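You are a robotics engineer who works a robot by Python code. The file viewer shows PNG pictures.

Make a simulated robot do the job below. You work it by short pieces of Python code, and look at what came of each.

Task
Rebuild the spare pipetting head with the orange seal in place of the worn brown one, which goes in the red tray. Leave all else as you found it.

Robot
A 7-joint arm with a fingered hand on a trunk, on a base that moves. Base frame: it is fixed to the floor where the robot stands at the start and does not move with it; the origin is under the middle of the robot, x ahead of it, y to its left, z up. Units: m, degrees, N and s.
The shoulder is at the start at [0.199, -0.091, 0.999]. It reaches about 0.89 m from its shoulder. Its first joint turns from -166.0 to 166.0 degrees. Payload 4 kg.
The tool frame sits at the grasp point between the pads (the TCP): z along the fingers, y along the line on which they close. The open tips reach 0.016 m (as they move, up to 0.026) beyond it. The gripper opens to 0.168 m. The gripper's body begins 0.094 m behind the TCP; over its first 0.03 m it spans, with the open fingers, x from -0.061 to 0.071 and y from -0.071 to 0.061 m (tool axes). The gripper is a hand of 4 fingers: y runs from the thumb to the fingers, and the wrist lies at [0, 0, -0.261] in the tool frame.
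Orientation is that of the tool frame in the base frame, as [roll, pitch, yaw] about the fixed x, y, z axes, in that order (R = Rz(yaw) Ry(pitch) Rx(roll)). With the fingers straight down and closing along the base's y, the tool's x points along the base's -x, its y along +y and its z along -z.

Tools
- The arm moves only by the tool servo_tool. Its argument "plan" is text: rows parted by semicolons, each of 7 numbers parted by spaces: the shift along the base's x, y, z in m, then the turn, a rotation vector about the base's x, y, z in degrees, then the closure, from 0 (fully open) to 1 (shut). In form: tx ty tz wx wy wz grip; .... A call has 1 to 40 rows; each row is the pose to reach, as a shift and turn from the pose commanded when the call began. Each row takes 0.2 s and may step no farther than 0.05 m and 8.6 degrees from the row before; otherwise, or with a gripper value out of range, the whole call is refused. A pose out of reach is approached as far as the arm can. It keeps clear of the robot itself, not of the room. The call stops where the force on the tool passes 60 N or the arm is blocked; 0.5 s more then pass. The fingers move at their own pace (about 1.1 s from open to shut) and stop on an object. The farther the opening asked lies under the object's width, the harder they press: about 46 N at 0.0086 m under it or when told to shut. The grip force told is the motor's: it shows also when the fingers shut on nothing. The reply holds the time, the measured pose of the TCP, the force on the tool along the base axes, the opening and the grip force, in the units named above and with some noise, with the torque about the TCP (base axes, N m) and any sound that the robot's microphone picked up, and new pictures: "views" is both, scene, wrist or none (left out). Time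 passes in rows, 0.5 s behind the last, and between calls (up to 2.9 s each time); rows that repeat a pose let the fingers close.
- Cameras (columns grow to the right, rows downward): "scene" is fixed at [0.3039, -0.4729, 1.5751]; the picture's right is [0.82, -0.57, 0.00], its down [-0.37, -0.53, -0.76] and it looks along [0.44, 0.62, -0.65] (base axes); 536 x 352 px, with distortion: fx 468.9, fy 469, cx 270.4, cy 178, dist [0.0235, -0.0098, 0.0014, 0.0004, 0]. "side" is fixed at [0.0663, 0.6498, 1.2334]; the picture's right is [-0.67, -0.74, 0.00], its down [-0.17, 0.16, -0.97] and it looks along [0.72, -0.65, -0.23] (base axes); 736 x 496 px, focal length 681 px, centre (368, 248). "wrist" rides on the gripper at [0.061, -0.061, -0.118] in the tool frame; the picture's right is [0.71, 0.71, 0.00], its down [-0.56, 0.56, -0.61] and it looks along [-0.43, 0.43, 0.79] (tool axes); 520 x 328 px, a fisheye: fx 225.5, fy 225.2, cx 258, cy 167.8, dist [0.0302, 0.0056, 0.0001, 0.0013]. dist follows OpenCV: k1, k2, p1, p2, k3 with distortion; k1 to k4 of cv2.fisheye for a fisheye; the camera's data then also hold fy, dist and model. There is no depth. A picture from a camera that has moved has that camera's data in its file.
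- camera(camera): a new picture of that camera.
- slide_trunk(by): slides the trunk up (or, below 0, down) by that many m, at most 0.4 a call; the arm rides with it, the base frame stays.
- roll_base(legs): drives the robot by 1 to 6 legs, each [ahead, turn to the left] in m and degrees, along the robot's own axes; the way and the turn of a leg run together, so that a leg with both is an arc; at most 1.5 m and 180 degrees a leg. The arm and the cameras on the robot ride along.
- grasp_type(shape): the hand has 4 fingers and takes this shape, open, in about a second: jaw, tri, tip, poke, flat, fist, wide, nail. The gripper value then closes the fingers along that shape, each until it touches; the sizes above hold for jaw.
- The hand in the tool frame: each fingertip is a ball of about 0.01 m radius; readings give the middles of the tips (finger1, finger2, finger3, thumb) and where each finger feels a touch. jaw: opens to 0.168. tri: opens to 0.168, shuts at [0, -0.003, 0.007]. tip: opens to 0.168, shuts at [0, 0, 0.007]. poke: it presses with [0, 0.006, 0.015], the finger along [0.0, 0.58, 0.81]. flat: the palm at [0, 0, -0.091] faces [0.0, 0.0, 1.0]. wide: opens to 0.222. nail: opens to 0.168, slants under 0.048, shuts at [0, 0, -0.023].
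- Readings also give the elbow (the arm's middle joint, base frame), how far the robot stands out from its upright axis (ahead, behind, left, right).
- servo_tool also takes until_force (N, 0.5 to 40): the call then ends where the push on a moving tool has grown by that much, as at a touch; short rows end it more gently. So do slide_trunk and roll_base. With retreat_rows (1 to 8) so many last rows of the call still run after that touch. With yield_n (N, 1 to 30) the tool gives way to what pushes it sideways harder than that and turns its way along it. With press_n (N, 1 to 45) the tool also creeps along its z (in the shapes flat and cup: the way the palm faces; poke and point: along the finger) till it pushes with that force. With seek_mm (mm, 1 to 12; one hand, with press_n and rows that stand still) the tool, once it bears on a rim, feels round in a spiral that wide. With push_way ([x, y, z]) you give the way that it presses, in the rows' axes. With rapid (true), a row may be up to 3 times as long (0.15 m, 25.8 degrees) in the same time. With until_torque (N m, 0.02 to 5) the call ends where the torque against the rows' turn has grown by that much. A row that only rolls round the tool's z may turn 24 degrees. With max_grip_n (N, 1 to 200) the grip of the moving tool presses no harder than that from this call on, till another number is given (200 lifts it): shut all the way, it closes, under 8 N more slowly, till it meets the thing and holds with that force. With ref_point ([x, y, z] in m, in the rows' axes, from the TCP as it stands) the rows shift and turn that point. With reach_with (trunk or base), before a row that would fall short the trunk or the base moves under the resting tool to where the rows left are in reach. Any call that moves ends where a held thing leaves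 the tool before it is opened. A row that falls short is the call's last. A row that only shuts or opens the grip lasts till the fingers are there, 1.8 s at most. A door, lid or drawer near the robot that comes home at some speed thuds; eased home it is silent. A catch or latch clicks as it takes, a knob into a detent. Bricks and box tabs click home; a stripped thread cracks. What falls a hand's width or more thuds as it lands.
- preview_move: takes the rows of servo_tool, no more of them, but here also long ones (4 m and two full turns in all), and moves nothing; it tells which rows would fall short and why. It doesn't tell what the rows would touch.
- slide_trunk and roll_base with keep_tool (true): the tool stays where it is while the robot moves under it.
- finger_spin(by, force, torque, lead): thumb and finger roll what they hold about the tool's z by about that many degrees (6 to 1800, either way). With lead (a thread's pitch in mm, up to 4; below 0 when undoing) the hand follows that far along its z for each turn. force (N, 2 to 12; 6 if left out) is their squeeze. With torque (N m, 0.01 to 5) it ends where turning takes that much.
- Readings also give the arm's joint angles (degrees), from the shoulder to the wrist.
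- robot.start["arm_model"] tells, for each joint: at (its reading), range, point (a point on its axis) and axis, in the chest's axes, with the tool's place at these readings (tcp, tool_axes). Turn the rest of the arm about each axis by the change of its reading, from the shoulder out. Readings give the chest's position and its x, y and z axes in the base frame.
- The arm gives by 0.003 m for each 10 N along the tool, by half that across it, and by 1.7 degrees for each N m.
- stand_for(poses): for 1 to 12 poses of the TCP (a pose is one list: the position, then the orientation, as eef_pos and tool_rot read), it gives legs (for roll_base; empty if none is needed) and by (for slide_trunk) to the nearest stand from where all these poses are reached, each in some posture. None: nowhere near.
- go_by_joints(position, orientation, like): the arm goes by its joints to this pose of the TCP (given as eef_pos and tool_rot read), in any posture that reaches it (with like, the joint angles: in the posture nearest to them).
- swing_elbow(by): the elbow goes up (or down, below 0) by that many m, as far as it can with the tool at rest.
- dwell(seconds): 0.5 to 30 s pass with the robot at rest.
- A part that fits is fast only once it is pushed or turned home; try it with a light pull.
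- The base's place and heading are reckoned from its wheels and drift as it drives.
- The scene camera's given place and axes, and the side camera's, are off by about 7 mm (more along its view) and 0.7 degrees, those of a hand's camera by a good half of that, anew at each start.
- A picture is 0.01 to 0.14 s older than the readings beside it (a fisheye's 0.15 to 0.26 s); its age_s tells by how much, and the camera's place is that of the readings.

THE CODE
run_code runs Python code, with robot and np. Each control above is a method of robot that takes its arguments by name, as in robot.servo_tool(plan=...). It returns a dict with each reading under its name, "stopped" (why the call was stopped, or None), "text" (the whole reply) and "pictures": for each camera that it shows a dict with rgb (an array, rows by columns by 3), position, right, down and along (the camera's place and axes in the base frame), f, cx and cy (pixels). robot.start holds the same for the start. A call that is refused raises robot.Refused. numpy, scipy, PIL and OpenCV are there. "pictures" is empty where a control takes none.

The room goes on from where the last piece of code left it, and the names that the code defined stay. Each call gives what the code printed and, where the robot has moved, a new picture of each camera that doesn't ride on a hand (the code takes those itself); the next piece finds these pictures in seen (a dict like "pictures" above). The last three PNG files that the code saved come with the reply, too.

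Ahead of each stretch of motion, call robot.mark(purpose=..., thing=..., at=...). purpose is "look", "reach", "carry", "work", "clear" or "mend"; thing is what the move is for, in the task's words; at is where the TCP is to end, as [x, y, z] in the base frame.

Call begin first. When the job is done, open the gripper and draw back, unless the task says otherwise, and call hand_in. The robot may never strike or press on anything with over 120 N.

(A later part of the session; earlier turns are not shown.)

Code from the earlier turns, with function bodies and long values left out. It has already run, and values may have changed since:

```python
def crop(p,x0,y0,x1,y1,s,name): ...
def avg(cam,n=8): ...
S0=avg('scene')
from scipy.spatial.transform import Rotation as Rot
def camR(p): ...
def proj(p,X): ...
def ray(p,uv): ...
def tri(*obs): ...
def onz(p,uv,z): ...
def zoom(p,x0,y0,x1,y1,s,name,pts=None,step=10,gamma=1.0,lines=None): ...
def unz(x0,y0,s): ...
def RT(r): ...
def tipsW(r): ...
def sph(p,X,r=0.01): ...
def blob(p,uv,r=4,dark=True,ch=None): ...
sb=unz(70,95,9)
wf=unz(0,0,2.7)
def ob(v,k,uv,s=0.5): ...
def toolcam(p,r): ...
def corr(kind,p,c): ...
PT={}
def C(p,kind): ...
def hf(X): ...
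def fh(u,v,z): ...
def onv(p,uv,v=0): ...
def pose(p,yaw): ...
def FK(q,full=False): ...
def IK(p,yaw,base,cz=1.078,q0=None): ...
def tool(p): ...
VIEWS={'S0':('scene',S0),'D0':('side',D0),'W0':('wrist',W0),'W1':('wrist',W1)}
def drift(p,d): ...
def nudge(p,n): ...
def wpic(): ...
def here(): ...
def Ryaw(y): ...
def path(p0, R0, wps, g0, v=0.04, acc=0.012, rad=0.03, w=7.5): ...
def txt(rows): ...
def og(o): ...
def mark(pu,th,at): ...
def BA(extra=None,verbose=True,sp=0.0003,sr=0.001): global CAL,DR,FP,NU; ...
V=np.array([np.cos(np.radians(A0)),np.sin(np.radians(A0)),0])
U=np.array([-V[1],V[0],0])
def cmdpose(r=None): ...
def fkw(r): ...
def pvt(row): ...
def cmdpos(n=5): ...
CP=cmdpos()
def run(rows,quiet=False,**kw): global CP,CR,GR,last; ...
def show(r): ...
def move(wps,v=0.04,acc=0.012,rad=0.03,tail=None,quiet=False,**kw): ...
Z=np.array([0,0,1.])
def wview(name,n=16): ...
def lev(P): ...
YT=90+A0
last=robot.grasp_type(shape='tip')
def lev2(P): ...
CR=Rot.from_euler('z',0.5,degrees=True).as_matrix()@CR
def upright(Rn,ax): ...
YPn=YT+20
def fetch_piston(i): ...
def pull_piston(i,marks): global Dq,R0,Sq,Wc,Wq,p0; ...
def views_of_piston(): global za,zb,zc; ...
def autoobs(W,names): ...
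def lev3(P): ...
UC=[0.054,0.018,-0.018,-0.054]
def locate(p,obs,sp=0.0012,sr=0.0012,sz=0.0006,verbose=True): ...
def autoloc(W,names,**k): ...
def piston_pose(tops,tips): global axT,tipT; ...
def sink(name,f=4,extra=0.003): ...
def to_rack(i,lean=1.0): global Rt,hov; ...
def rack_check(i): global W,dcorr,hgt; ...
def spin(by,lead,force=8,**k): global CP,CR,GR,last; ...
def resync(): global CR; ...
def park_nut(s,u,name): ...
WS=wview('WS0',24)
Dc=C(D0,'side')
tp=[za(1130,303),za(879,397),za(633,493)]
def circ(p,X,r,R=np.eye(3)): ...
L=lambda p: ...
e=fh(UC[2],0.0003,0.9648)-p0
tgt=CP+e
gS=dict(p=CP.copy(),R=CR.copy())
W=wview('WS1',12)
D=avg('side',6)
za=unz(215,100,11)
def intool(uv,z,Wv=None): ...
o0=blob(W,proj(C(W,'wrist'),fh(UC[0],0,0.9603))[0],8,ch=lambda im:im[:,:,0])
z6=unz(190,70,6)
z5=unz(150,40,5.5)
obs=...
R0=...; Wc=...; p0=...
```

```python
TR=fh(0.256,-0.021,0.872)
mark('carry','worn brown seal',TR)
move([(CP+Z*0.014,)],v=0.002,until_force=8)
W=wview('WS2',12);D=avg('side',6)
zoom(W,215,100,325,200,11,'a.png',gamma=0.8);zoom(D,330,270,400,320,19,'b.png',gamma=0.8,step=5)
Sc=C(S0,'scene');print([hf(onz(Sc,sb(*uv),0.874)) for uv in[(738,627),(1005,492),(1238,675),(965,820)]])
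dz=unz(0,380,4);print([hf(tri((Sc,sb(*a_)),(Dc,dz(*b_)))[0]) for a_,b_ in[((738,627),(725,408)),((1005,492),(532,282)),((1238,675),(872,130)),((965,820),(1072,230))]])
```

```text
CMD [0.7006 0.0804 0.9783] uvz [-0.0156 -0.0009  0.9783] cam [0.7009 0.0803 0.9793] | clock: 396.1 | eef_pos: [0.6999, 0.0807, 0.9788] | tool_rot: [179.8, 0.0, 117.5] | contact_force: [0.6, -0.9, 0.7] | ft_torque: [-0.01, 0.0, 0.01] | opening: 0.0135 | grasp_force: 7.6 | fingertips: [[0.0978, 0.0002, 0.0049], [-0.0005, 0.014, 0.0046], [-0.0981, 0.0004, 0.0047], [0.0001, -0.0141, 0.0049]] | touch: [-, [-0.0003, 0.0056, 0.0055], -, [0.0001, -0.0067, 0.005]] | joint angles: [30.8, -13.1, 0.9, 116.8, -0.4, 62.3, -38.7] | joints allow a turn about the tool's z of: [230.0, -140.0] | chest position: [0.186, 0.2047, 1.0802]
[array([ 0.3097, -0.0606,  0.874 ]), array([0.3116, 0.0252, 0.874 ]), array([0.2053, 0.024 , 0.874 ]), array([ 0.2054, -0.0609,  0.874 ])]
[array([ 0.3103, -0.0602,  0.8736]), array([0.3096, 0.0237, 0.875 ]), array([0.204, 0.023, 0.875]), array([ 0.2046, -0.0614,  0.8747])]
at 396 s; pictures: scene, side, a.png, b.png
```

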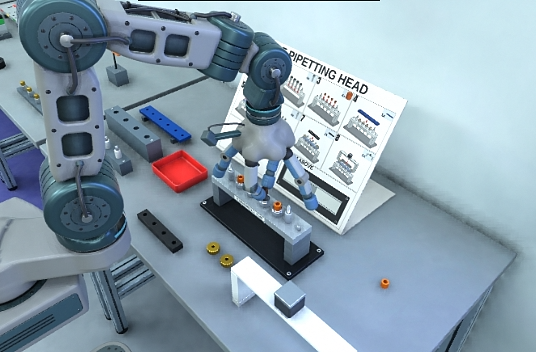

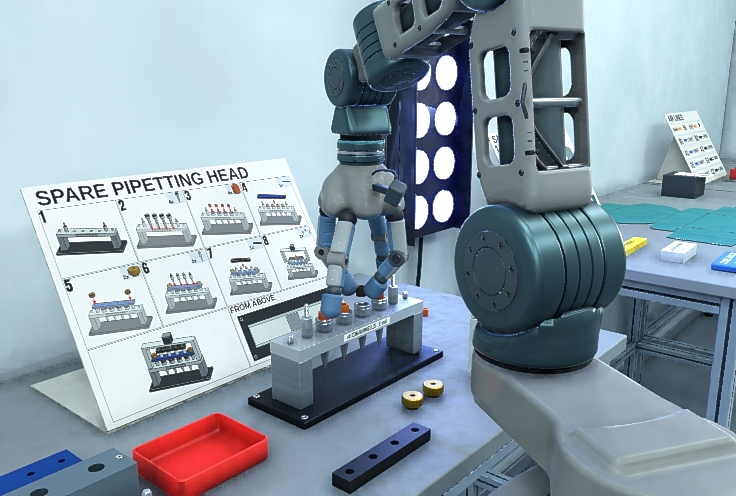

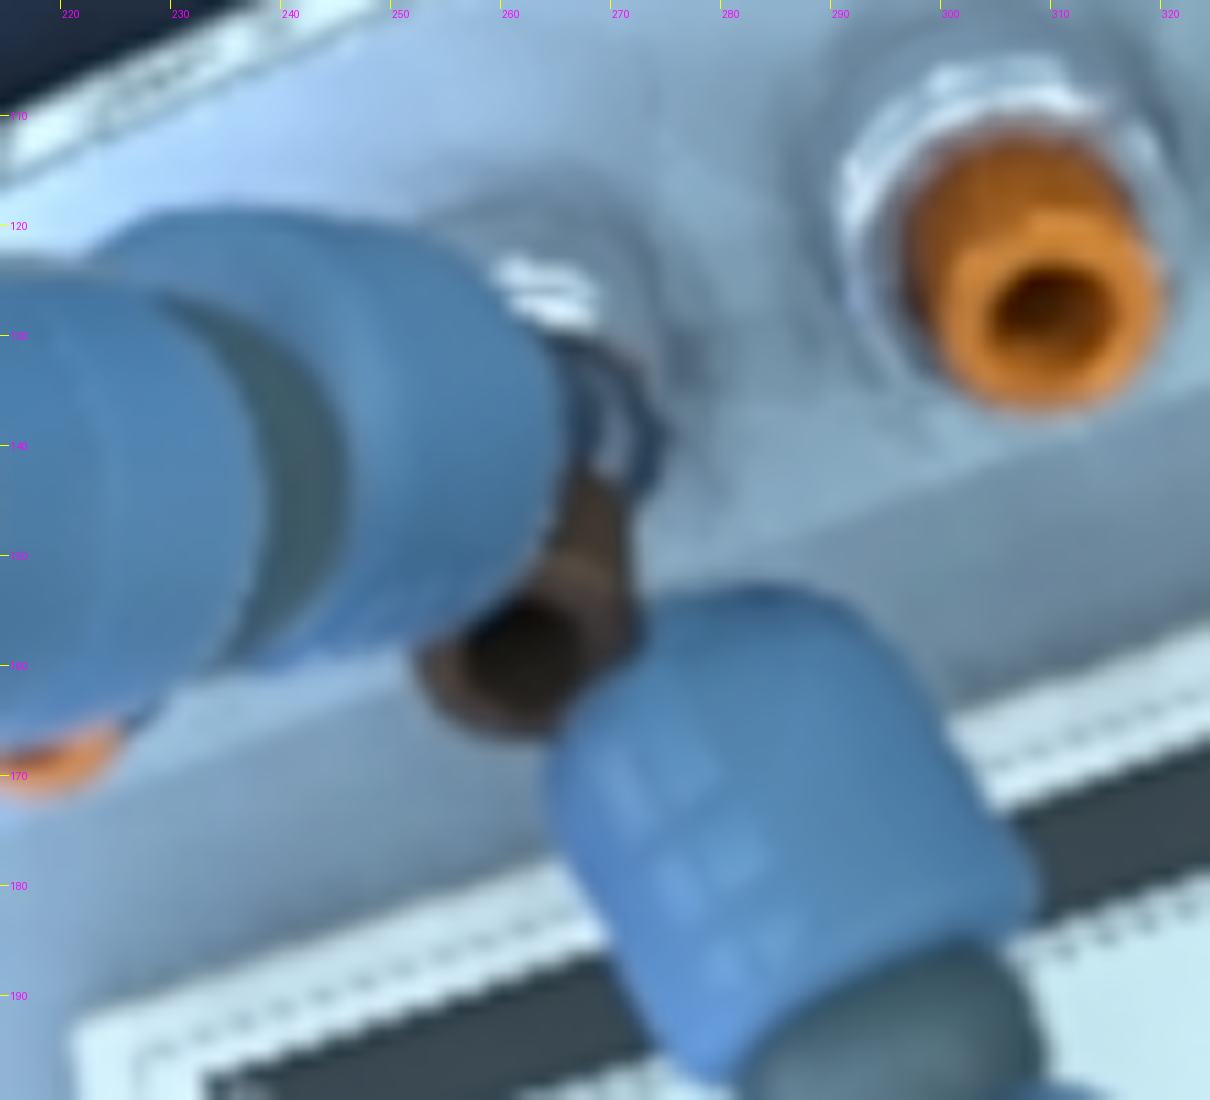

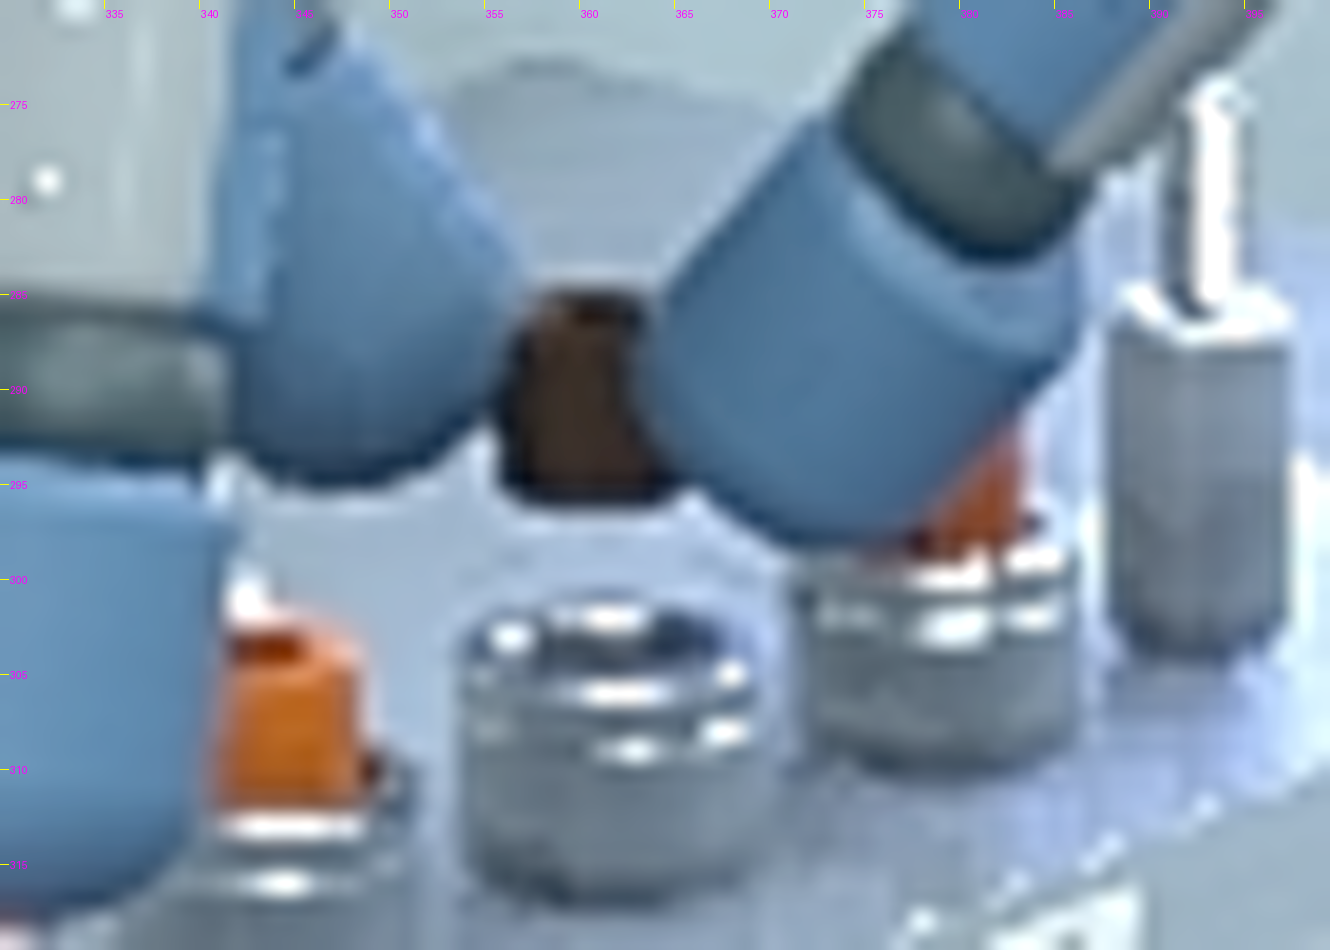

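```python
gS['Wup']=W
TR=fh(0.257,-0.022,0.8715);c0=CP.copy()
mark('carry','worn brown seal',TR)
move([(c0+Z*0.04,None,None,0.025),(fh(0.14,-0.02,1.018),YT+45),(TR+Z*0.13,YT+70),(TR+Z*0.008,None,None,0.025)],rad=0.03)
W=wview('WT0',8);zoom(W,0,0,520,328,2.7,'a.png',step=20)
assert last['grasp_force']>4 and last['opening']>0.008
move([(TR-Z*0.006,)],v=0.002,until_force=2)
D=avg('side',4);zoom(D,100,330,320,496,6,'b.png')
```

```text
CMD [0.6448 0.348  0.8795] uvz [ 0.257  -0.022   0.8795] cam [0.644  0.3463 0.8803] | clock: 399.8 | eef_pos: [0.6434, 0.3482, 0.8801] | tool_rot: [179.8, 0.0, 167.3] | contact_force: [-0.5, 0.9, 0.4] | ft_torque: [0.0, 0.01, 0.01] | opening: 0.0122 | grasp_force: 7.9 | fingertips: [[0.0964, 0.001, 0.0058], [0.0, 0.0127, 0.0051], [-0.0981, 0.0004, 0.0047], [-0.001, -0.0141, 0.0063]] | touch: [-, [0.0001, 0.0064, 0.0057], -, [0.0001, -0.0067, 0.006]] | joint angles: [8.5, -33.8, 5.7, 134.5, -0.2, 39.6, -45.7] | joints allow a turn about the tool's z of: [240.0, -130.0] | chest position: [0.1852, 0.206, 1.0788]
CMD [0.6448 0.348  0.8709] uvz [ 0.2569 -0.022   0.8709] cam [0.6445 0.3463 0.8706] | clock: 401.6 | eef_pos: [0.646, 0.3473, 0.8725] | tool_rot: [179.9, 0.1, 167.1] | contact_force: [0.3, 0.4, 0.3] | ft_torque: [0.0, -0.01, 0.02] | opening: 0.0121 | grasp_force: 8.0 | fingertips: [[0.0964, 0.001, 0.0058], [0.0, 0.0127, 0.0051], [-0.0981, 0.0004, 0.0047], [-0.001, -0.0141, 0.0063]] | touch: [-, [0.0003, 0.0064, 0.0055], -, [0.0, -0.0086, 0.007]] | joint angles: [8.5, -33.7, 7.2, 134.8, -0.2, 37.8, -45.9] | joints allow a turn about the tool's z of: [240.0, -130.0] | chest position: [0.1853, 0.206, 1.0788] | stopped in row 7: the force on the tool changed by as much as was asked; the commanded pose now lies on the row's line, as far along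 as the tool got
at 402 s; pictures: scene, side, a.png, b.png
```

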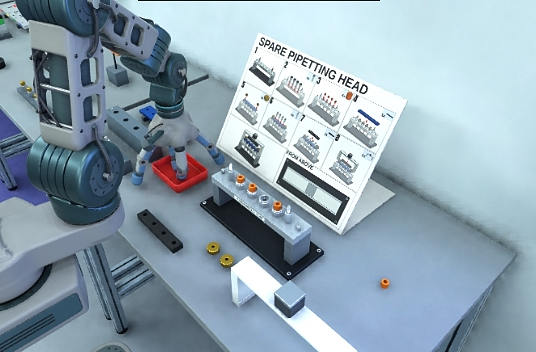

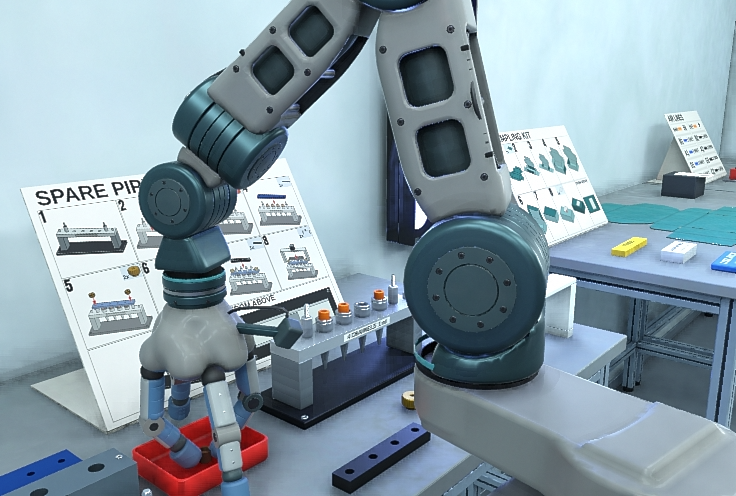

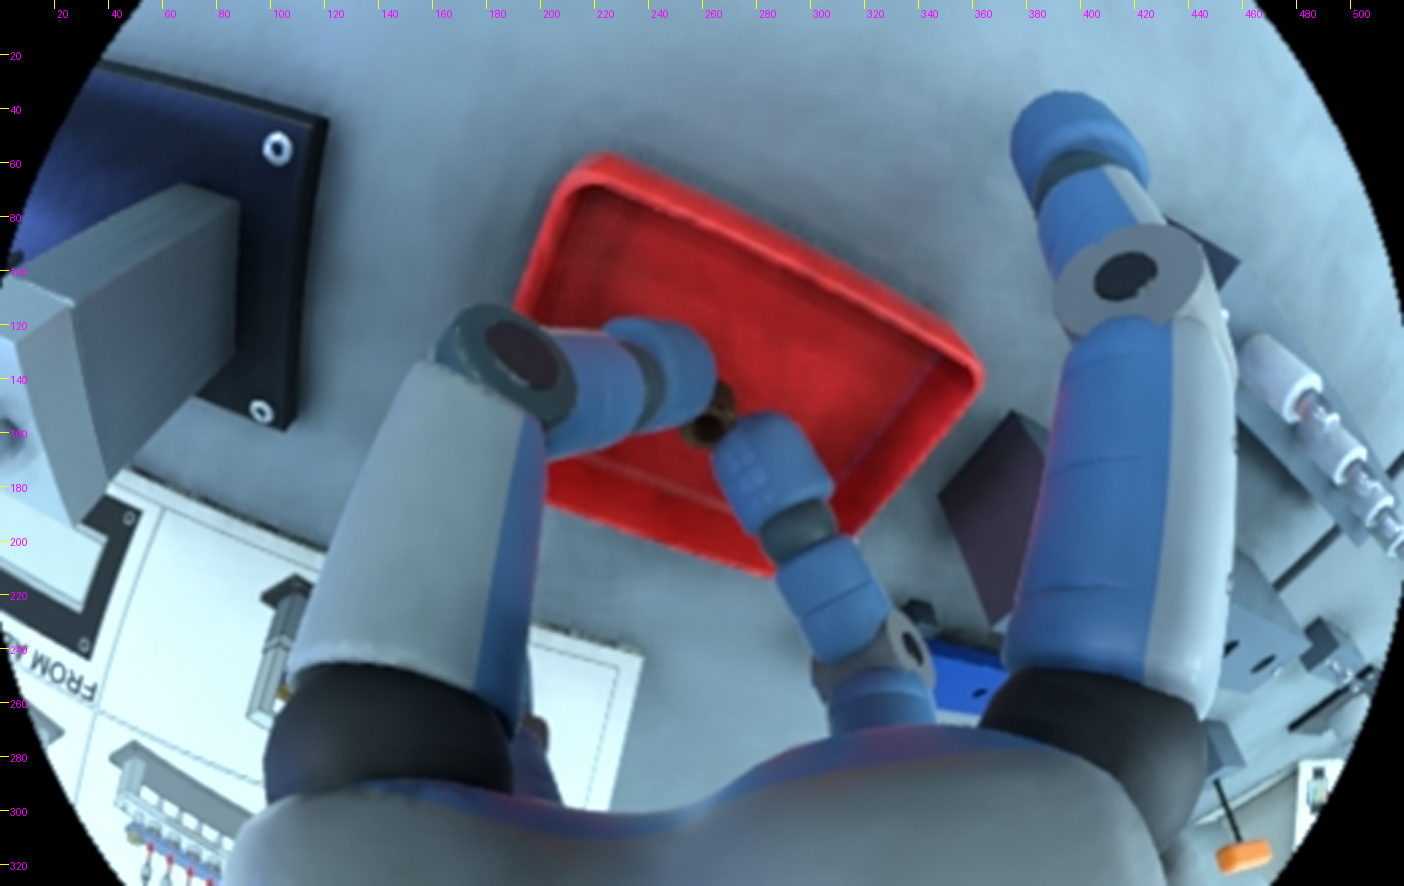

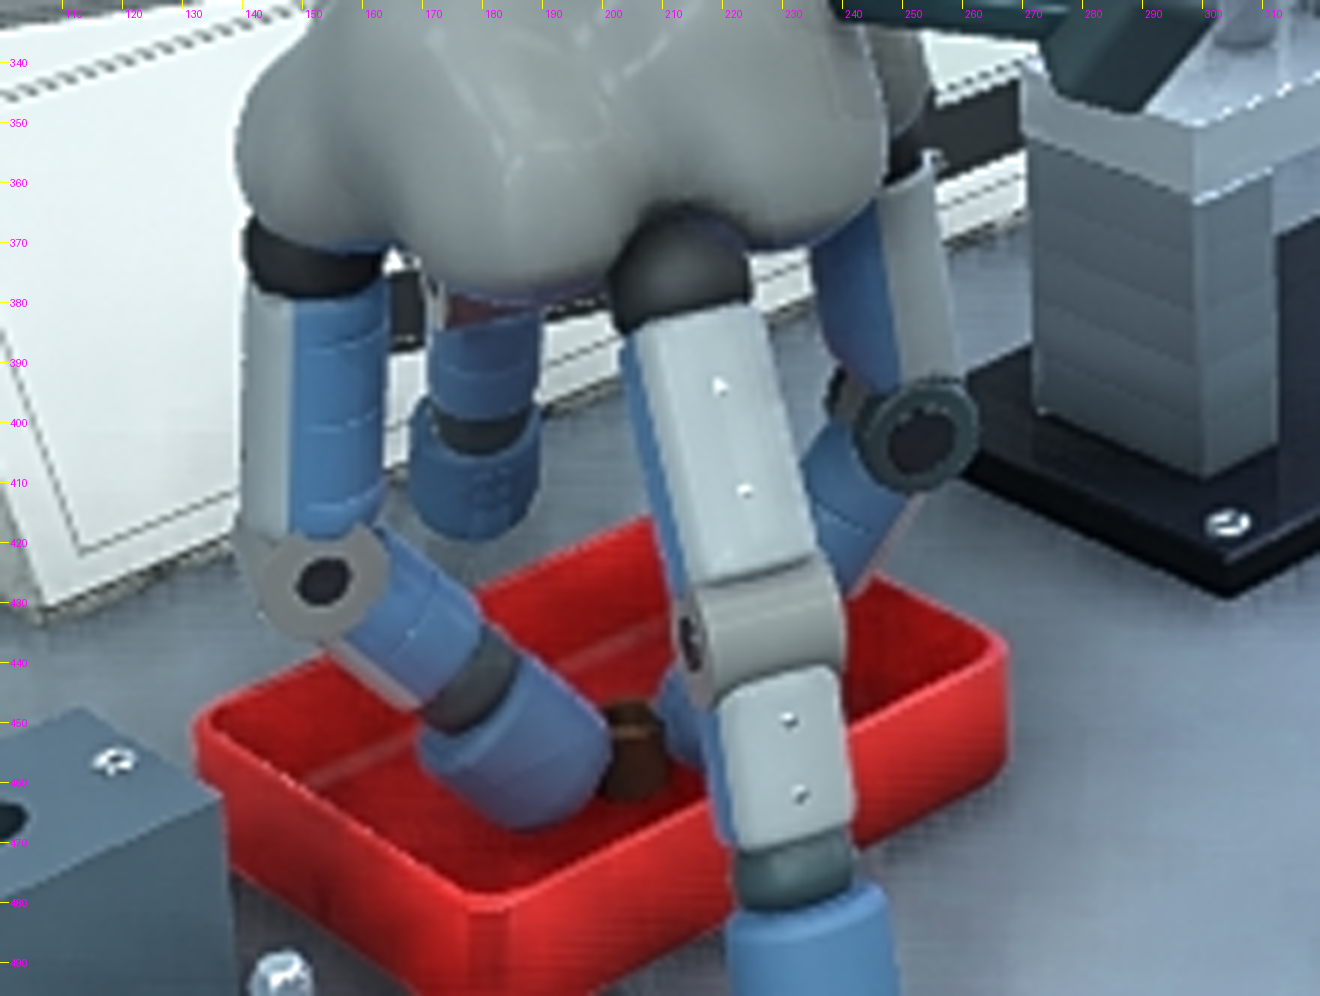

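```python
c0=CP.copy();mark('clear','worn brown seal',c0+Z*0.05)
run([[0,0,0,0,0,0,og(0.025)]],quiet=True)
NS=PT['sealtop']*[1,1,0]+Z*0.8688
mark('reach','orange seal',NS)
move([(c0+Z*0.15,None,None,0.035),(fh(-0.15,0.02,1.022),YPn,og(0.034)),(NS+Z*0.13,),(NS+Z*0.03,),(NS,None,None,0.014)],rad=0.04)
W=wview('WO0',16);D=avg('side',6);S=avg('scene',4)
Wc=C(W,'wrist');p0,R0=tool(W)
zoom(W,215,100,325,200,11,'a.png',gamma=0.8,lines=[circ(Wc,p0+R0@[0,0,z],0.007) for z in(0.0048,0.0188)]);zoom(D,395,270,465,330,16,'b.png',gamma=0.8,step=5);zoom(S,140,140,220,200,10,'c.png')
```

```text
CMD [ 0.8082 -0.1587  0.8688] uvz [-0.2665  0.0752  0.8688] cam [ 0.8071 -0.1606  0.8697] | clock: 408.7 | eef_pos: [0.8079, -0.1595, 0.8689] | tool_rot: [179.5, 0.1, 117.5] | contact_force: [-0.6, 0.5, -0.4] | ft_torque: [0.01, 0.03, 0.01] | opening: 0.0307 | grasp_force: 0.0 | fingertips: [[0.1242, -0.0002, -0.0131], [0.0003, 0.0262, 0.0077], [-0.1239, 0.0002, -0.0122], [0.0006, -0.0261, 0.0072]] | joint angles: [41.4, -2.3, 52.2, 61.5, -0.9, 66.0, -59.7] | joints allow a turn about the tool's z of: [240.0, -120.0] | chest position: [0.1854, 0.2058, 1.0788]
at 409 s; pictures: scene, side, a.png, b.png, c.png
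```

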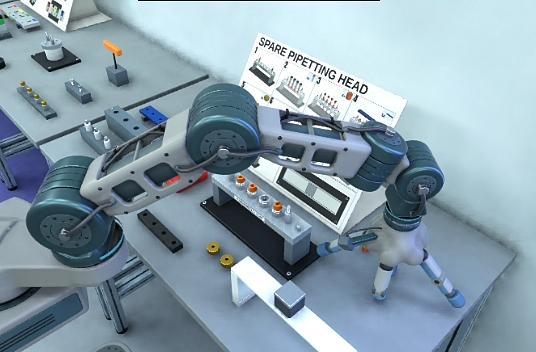

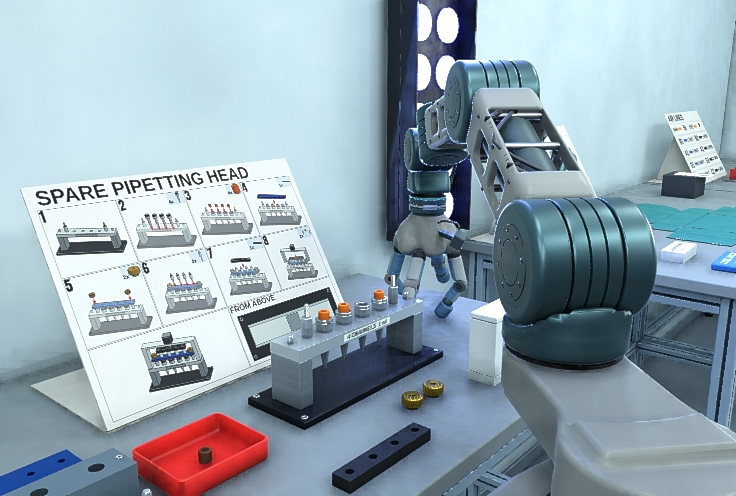

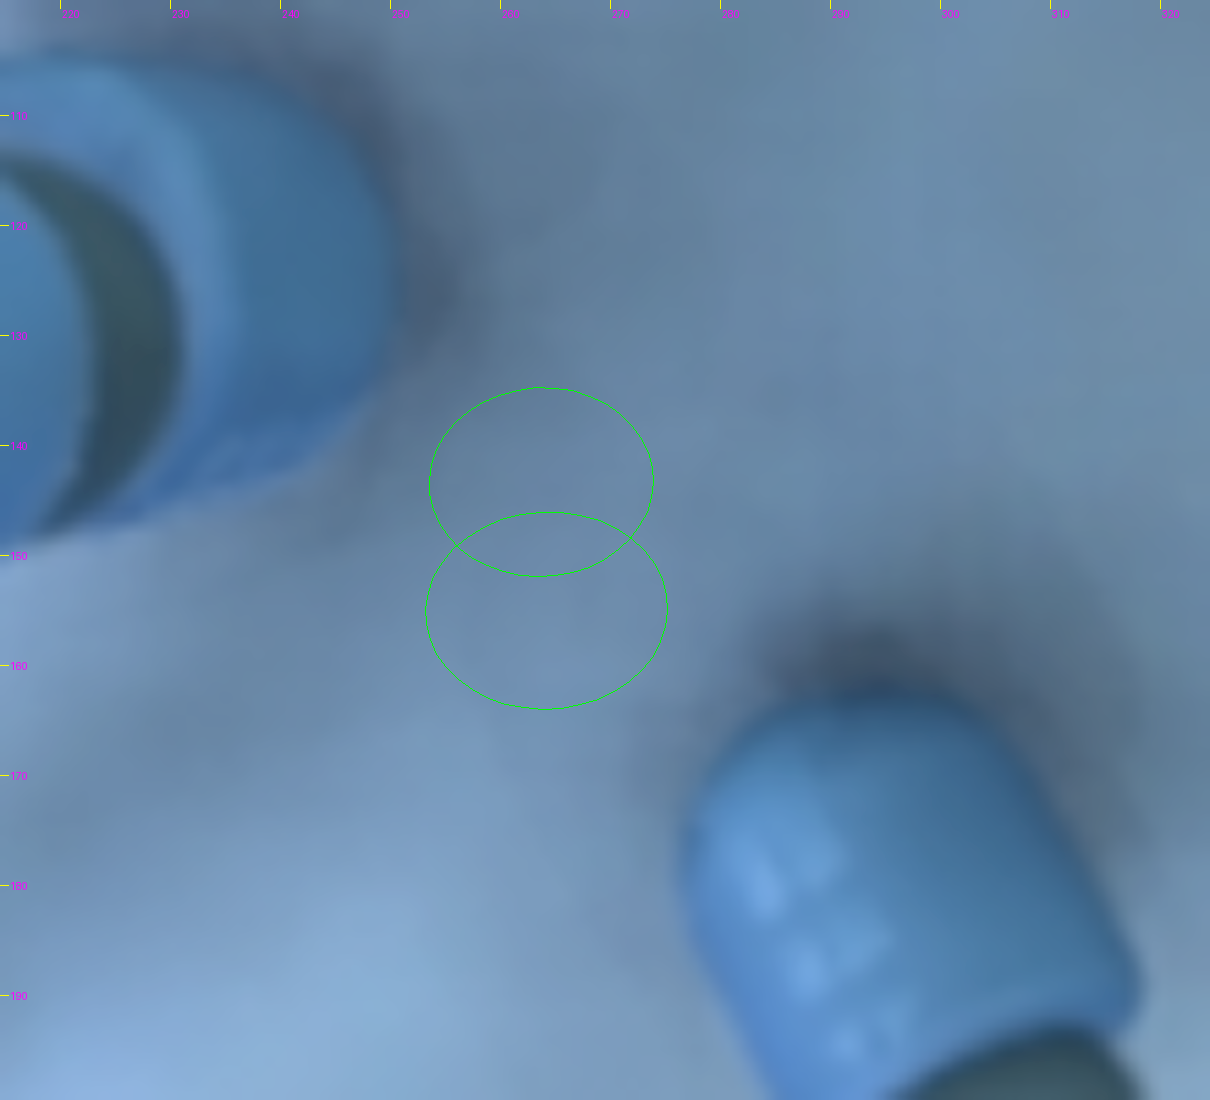

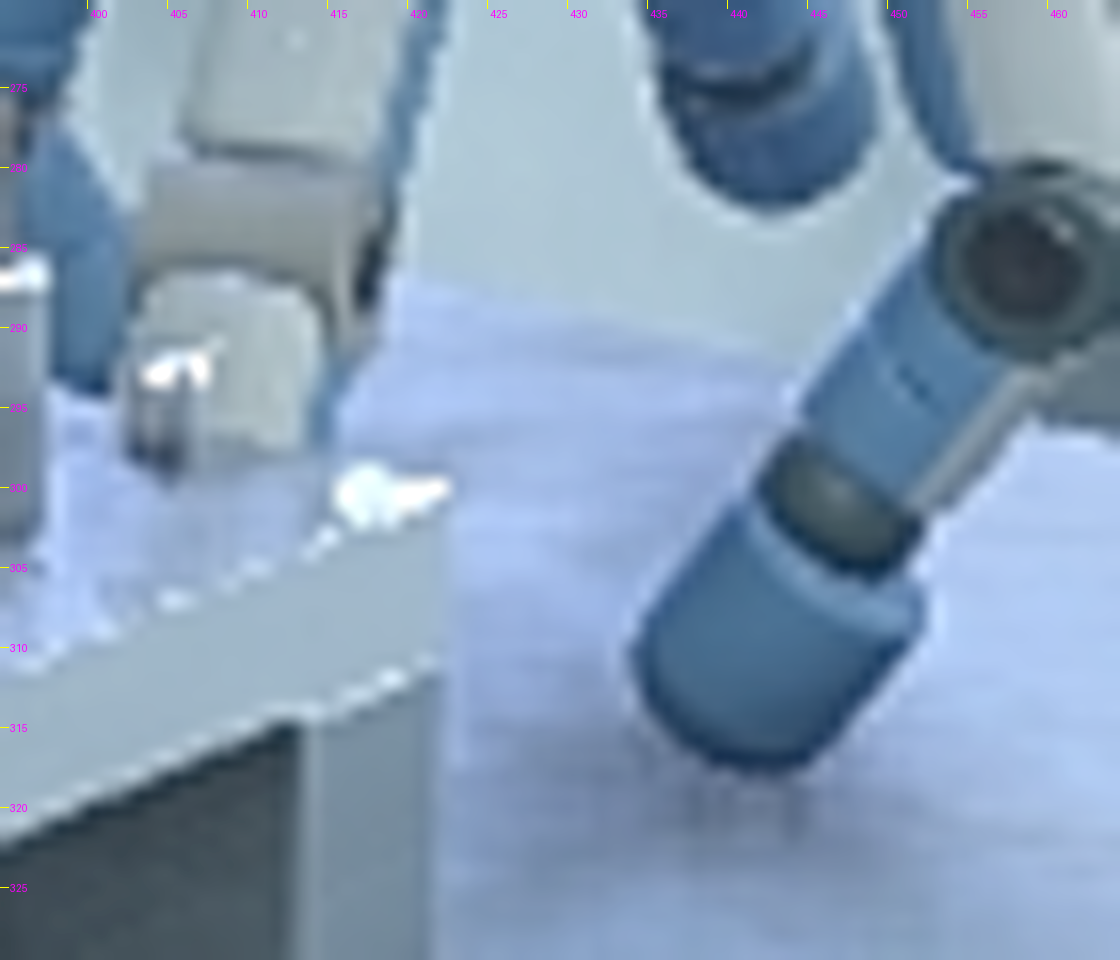

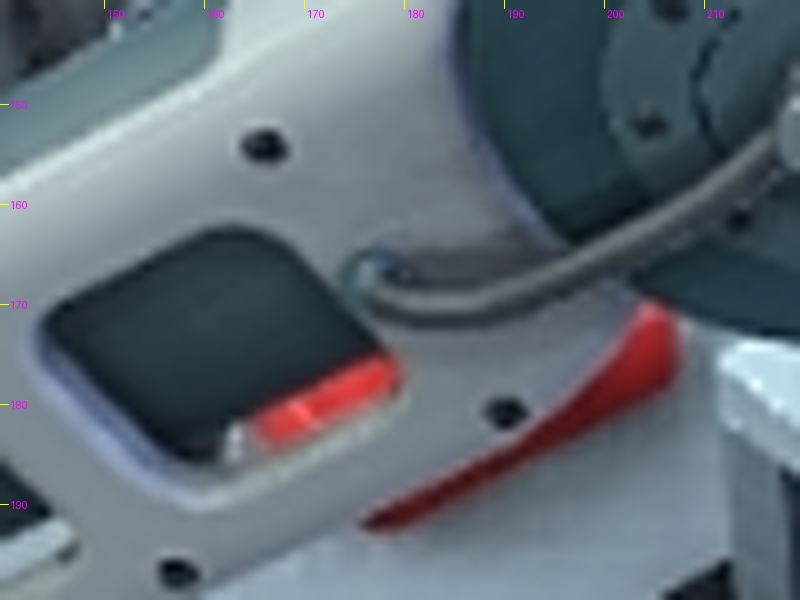

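```python
print(last['text'])
S=avg('scene',6);W=wview('WO1',16)
zoom(W,0,0,520,328,2.7,'a.png',step=20);zoom(S,310,205,430,320,10,'b.png')
```

```text
clock: 408.7
eef_pos: [0.8079, -0.1595, 0.8689]
tool_rot: [179.5, 0.1, 117.5]
contact_force: [-0.6, 0.5, -0.4]
ft_torque: [0.01, 0.03, 0.01]
opening: 0.0307
grasp_force: 0.0
shape: tip
fingertips: [[0.1242, -0.0002, -0.0131], [0.0003, 0.0262, 0.0077], [-0.1239, 0.0002, -0.0122], [0.0006, -0.0261, 0.0072]]
joint angles: [41.4, -2.3, 52.2, 61.5, -0.9, 66.0, -59.7]
elbow: [0.5727, -0.0104, 1.2124]
joints allow a turn about the tool's z of: [240.0, -120.0]
trunk travel left (down, up): [-0.564, 0.026]
robot x, y, heading: [0.183, 0.2025, 6.1]
stands out: [0.652, 0.255, 0.267, 0.56]
chest position: [0.1854, 0.2058, 1.0788]
chest axes: [[0.9945, 0.1051, -0.0001], [-0.1051, 0.9945, 0.0001], [0.0001, -0.0001, 1.0]]
at 409 s; pictures: a.png, b.png
```

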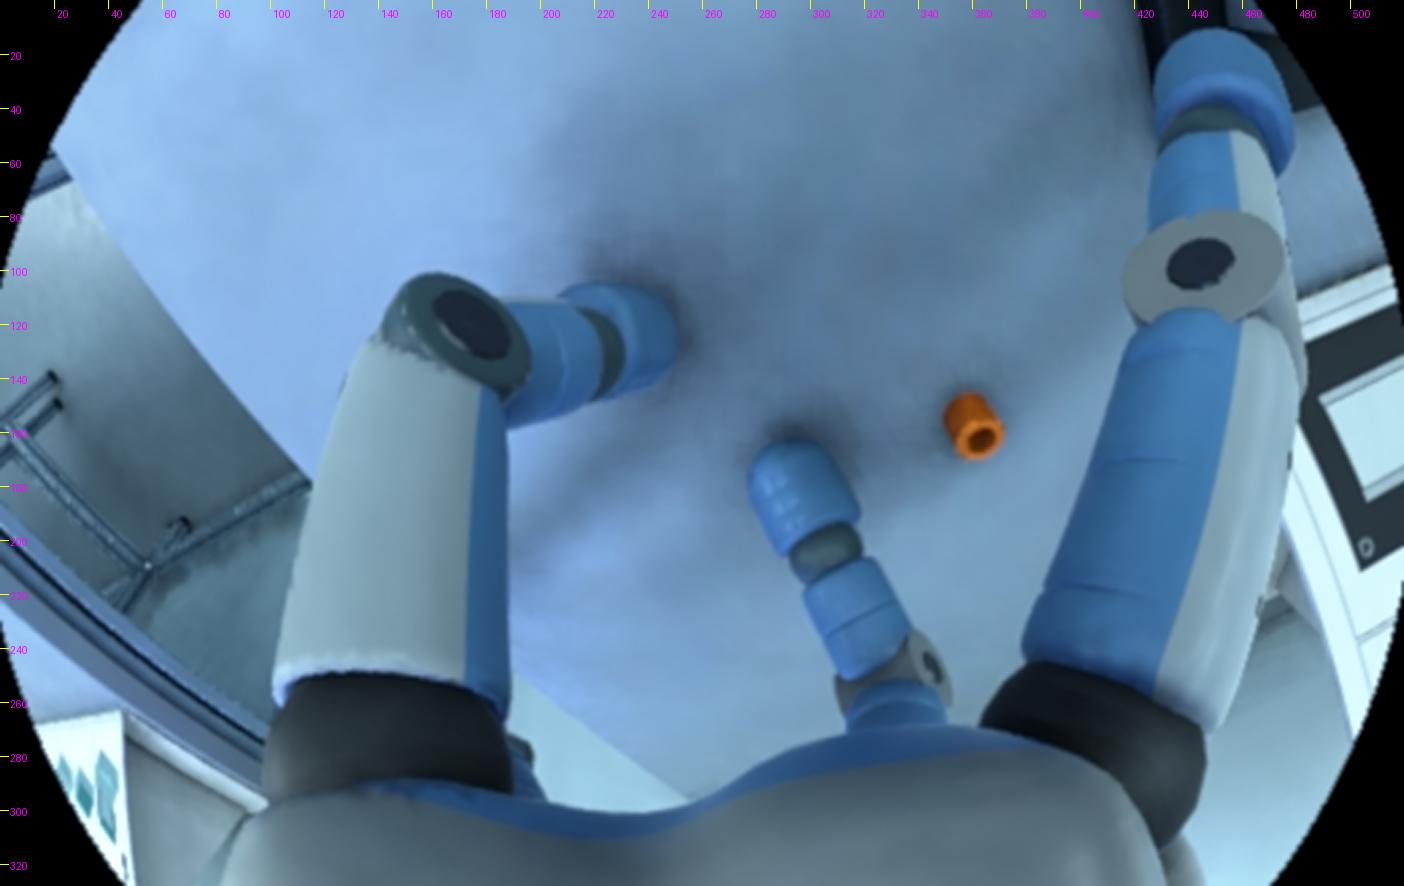

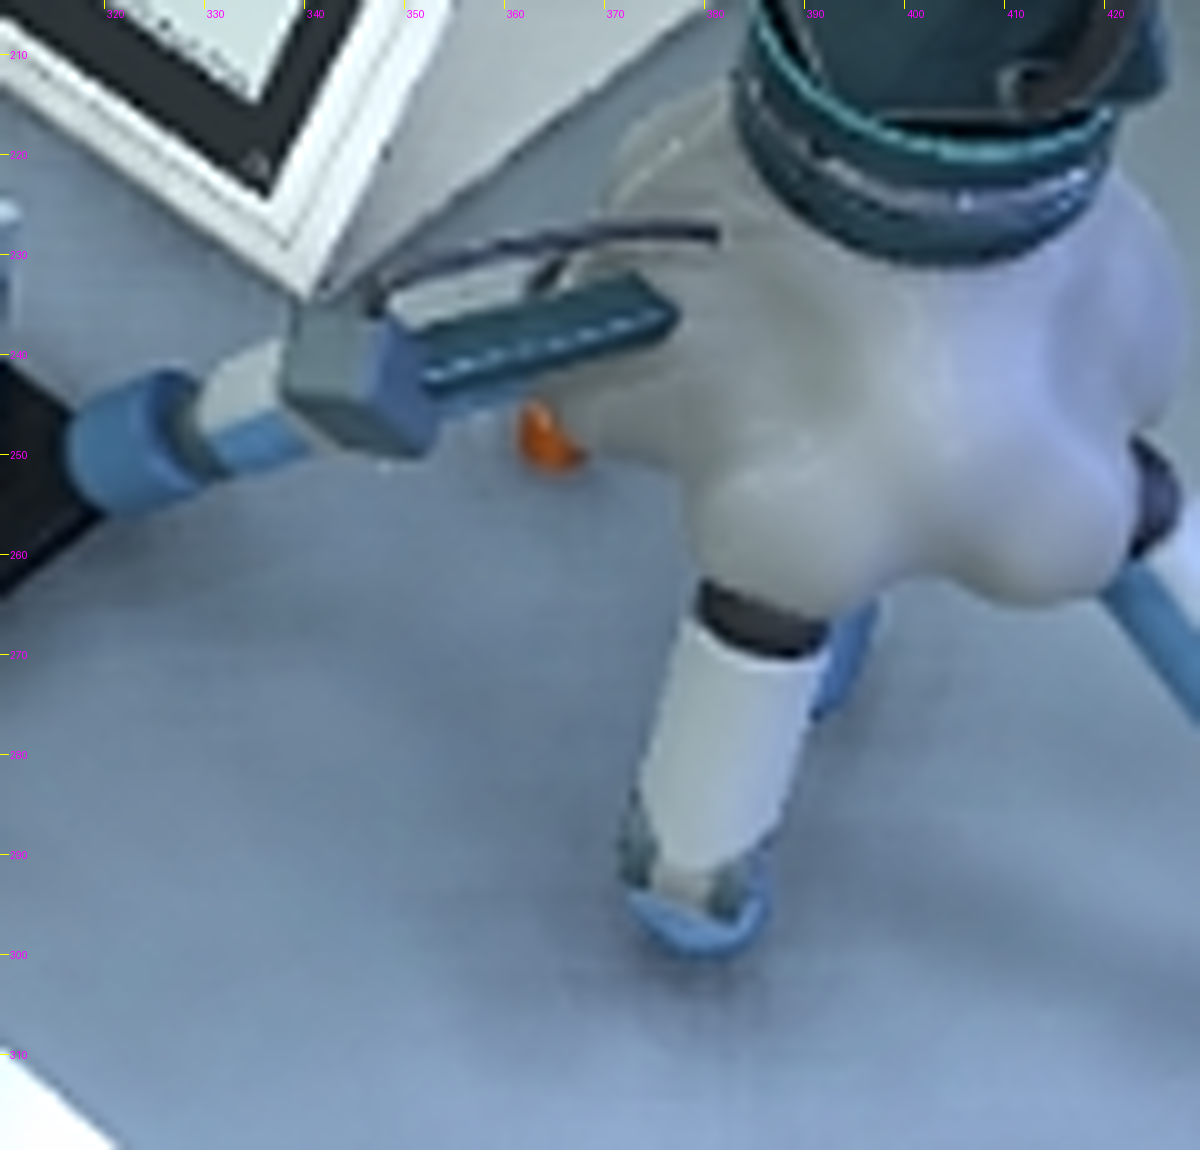

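```python
Wc=C(W,'wrist');p0,R0=tool(W)
zoom(W,335,135,385,180,20,'a.png',step=5)
o=blob(W,wf(982,438),6,ch=lambda im:im[:,:,0]);X=onz(Wc,o,0.864);print(o,X,hf(X),np.linalg.norm((X-PT['sealtop'])[:2]))
zoom(W,335,135,385,180,20,'a.png',step=5,lines=[circ(Wc,X*[1,1,0]+Z*z,r) for z,r in[(0.864,0.007),(0.864,0.0035),(0.850,0.007)]])
zoom(S,345,230,385,265,20,'b.png',step=5,lines=[circ(C(S0,'scene'),X*[1,1,0]+Z*z,r) for z,r in[(0.864,0.007),(0.850,0.007)]])
print(hf(PT['postBR']),hf(PT['postTR']))
```

```text
[363.06859163 162.33584757] [ 0.83432715 -0.09505764  0.864     ] [-0.2067  0.1093  0.864 ] 0.06880317941364766
[-0.1298  0.1104  0.8582] [-0.1303  0.2607  1.1145]
at 409 s; pictures: a.png, b.png
```

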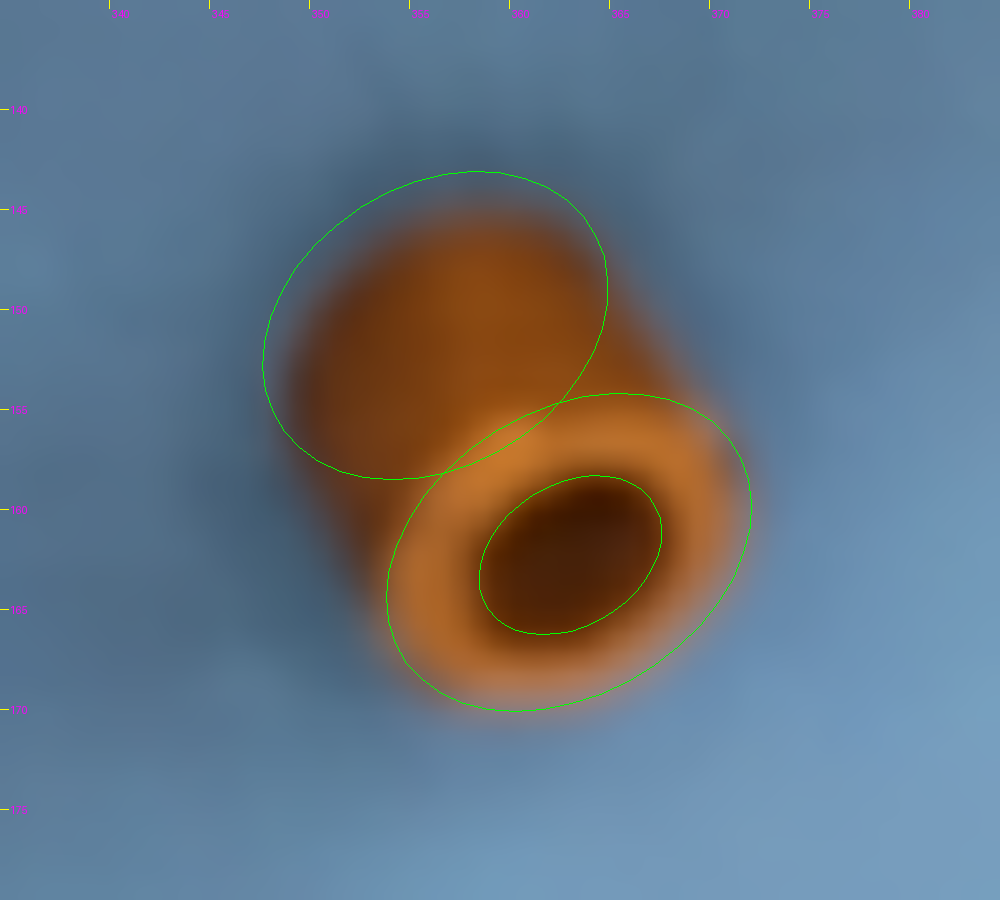

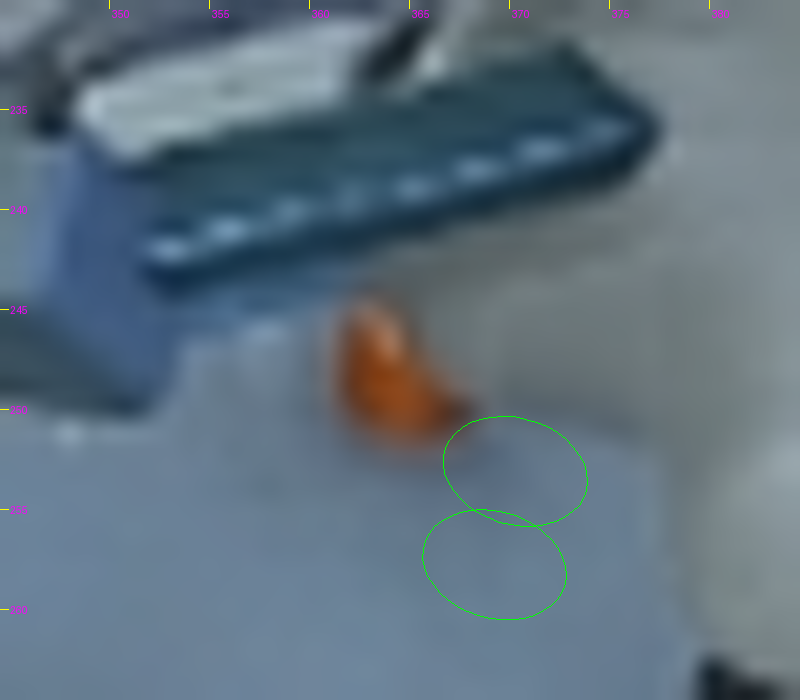

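```python
for k in range(2):
    for cam in('wrist','scene'):
        r=robot.camera(camera=cam);p=r['pictures'][cam];im=p['rgb'].astype(float)
        m=(im[:,:,0]-im[:,:,2]>40)
        if cam=='scene': m[:200]=0;m[:,:300]=0
        ys,xs=np.nonzero(m);print(cam,p['age_s'],xs.mean(),ys.mean(),len(xs),r.get('taken'))
print([ (np.nonzero(im[:,:,0]-im[:,:,2]>40)[1].mean().round(1)) for im in VIEWS['WO0'][1]['all']])
print([ (np.nonzero(im[:,:,0]-im[:,:,2]>40)[1].mean().round(1)) for im in VIEWS['WO1'][1]['all']])
X2,e=tri((C(W,'wrist'),o),(C(S0,'scene'),np.array([366.0,244.5])));print(X2,hf(X2),e)
print(hf(onz(C(S0,'scene'),(365.2,249.0),0.850)))
zoom(VIEWS['WO0'][1],0,0,520,328,2.7,'a.png',step=20)
```

```text
wrist 0.194 360.3177083333333 157.7109375 384 
scene 0.035 364.1304347826087 248.69565217391303 23 
wrist 0.194 360.30548302872063 157.733681462141 383 
scene 0.035 364.1304347826087 248.69565217391303 23 
[np.float64(360.3), np.float64(360.3), np.float64(360.3), np.float64(360.3), np.float64(360.3), np.float64(360.3), np.float64(360.3), np.float64(360.3), np.float64(360.3), np.float64(360.3), np.float64(360.3), np.float64(360.3), np.float64(360.3), np.float64(360.3), np.float64(360.3), np.float64(360.3)]
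[np.float64(360.3), np.float64(360.3), np.float64(360.3), np.float64(360.3), np.float64(360.3), np.float64(360.3), np.float64(360.3), np.float64(360.3), np.float64(360.3), np.float64(360.3), np.float64(360.3), np.float64(360.4), np.float64(360.3), np.float64(360.4), np.float64(360.3), np.float64(360.3)]
[ 0.79969642 -0.10729945  0.91142033] [-0.2144  0.0734  0.9114] [array([11.5, 12.1]), array([-0.6,  4.1])]
[-0.1871  0.1215  0.85  ]
at 409 s; pictures: a.png
```

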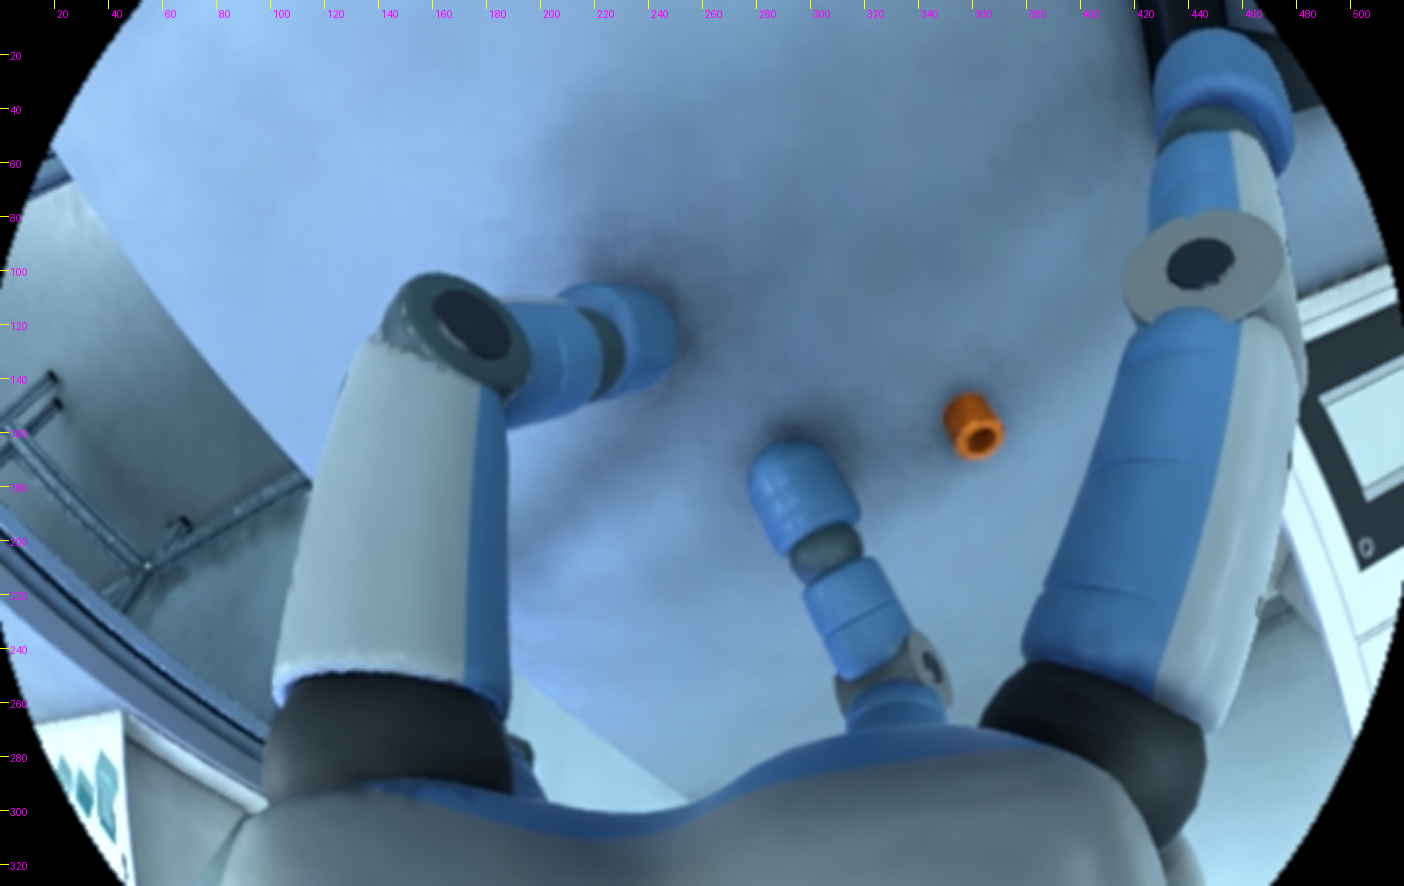

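```python
mark('mend','orange seal',CP)
last=robot.dwell(seconds=0.5);print(last['text'][:400])
def findseal():
    global W,S
    W=wview('WOx',8);S=avg('scene',3)
    for p,k in((W,'wrist'),(S,'scene')):
        im=p['rgb'].astype(float);m=(im[:,:,0]-im[:,:,2]>40)&(im[:,:,1]>im[:,:,2])
        if k=='scene': m[:195]=0;m[:,:305]=0
        ys,xs=np.nonzero(m)
        if len(xs): print(k,p['age_s'],xs.mean(),ys.mean(),len(xs),hf(onz(C(p if k=='wrist' else S0,k),(xs.mean(),ys.mean()),0.857)))
    zoom(W,0,0,520,328,2.7,'a.png',step=20);zoom(S,310,185,430,300,10,'b.png')
findseal()
```

```text
clock: 409.4
eef_pos: [0.8079, -0.1594, 0.8694]
tool_rot: [179.5, 0.1, 117.5]
contact_force: [-0.2, 0.1, 0.3]
mean force: [-0.19, 0.16, 0.16]
ft_torque: [-0.01, 0.02, -0.02]
opening: 0.0307
grasp_force: 0.0
shape: tip
fingertips: [[0.1242, -0.0002, -0.0131], [0.0003, 0.0262, 0.0077], [-0.1239, 0.0002, -0.0122], [0.0006, -0.0261, 0.0072]]
joint angles: [41.4, -2.3, 52.1, 61.6, -0.9, 66.0, -59.7]
el
wrist 0.204 387.00882352941176 160.45294117647057 340 [-0.1853  0.1232  0.857 ]
scene 0.044 363.42105263157896 247.78947368421052 19 [-0.1859  0.1158  0.857 ]
at 409 s; pictures: scene, side, a.png, b.png
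```

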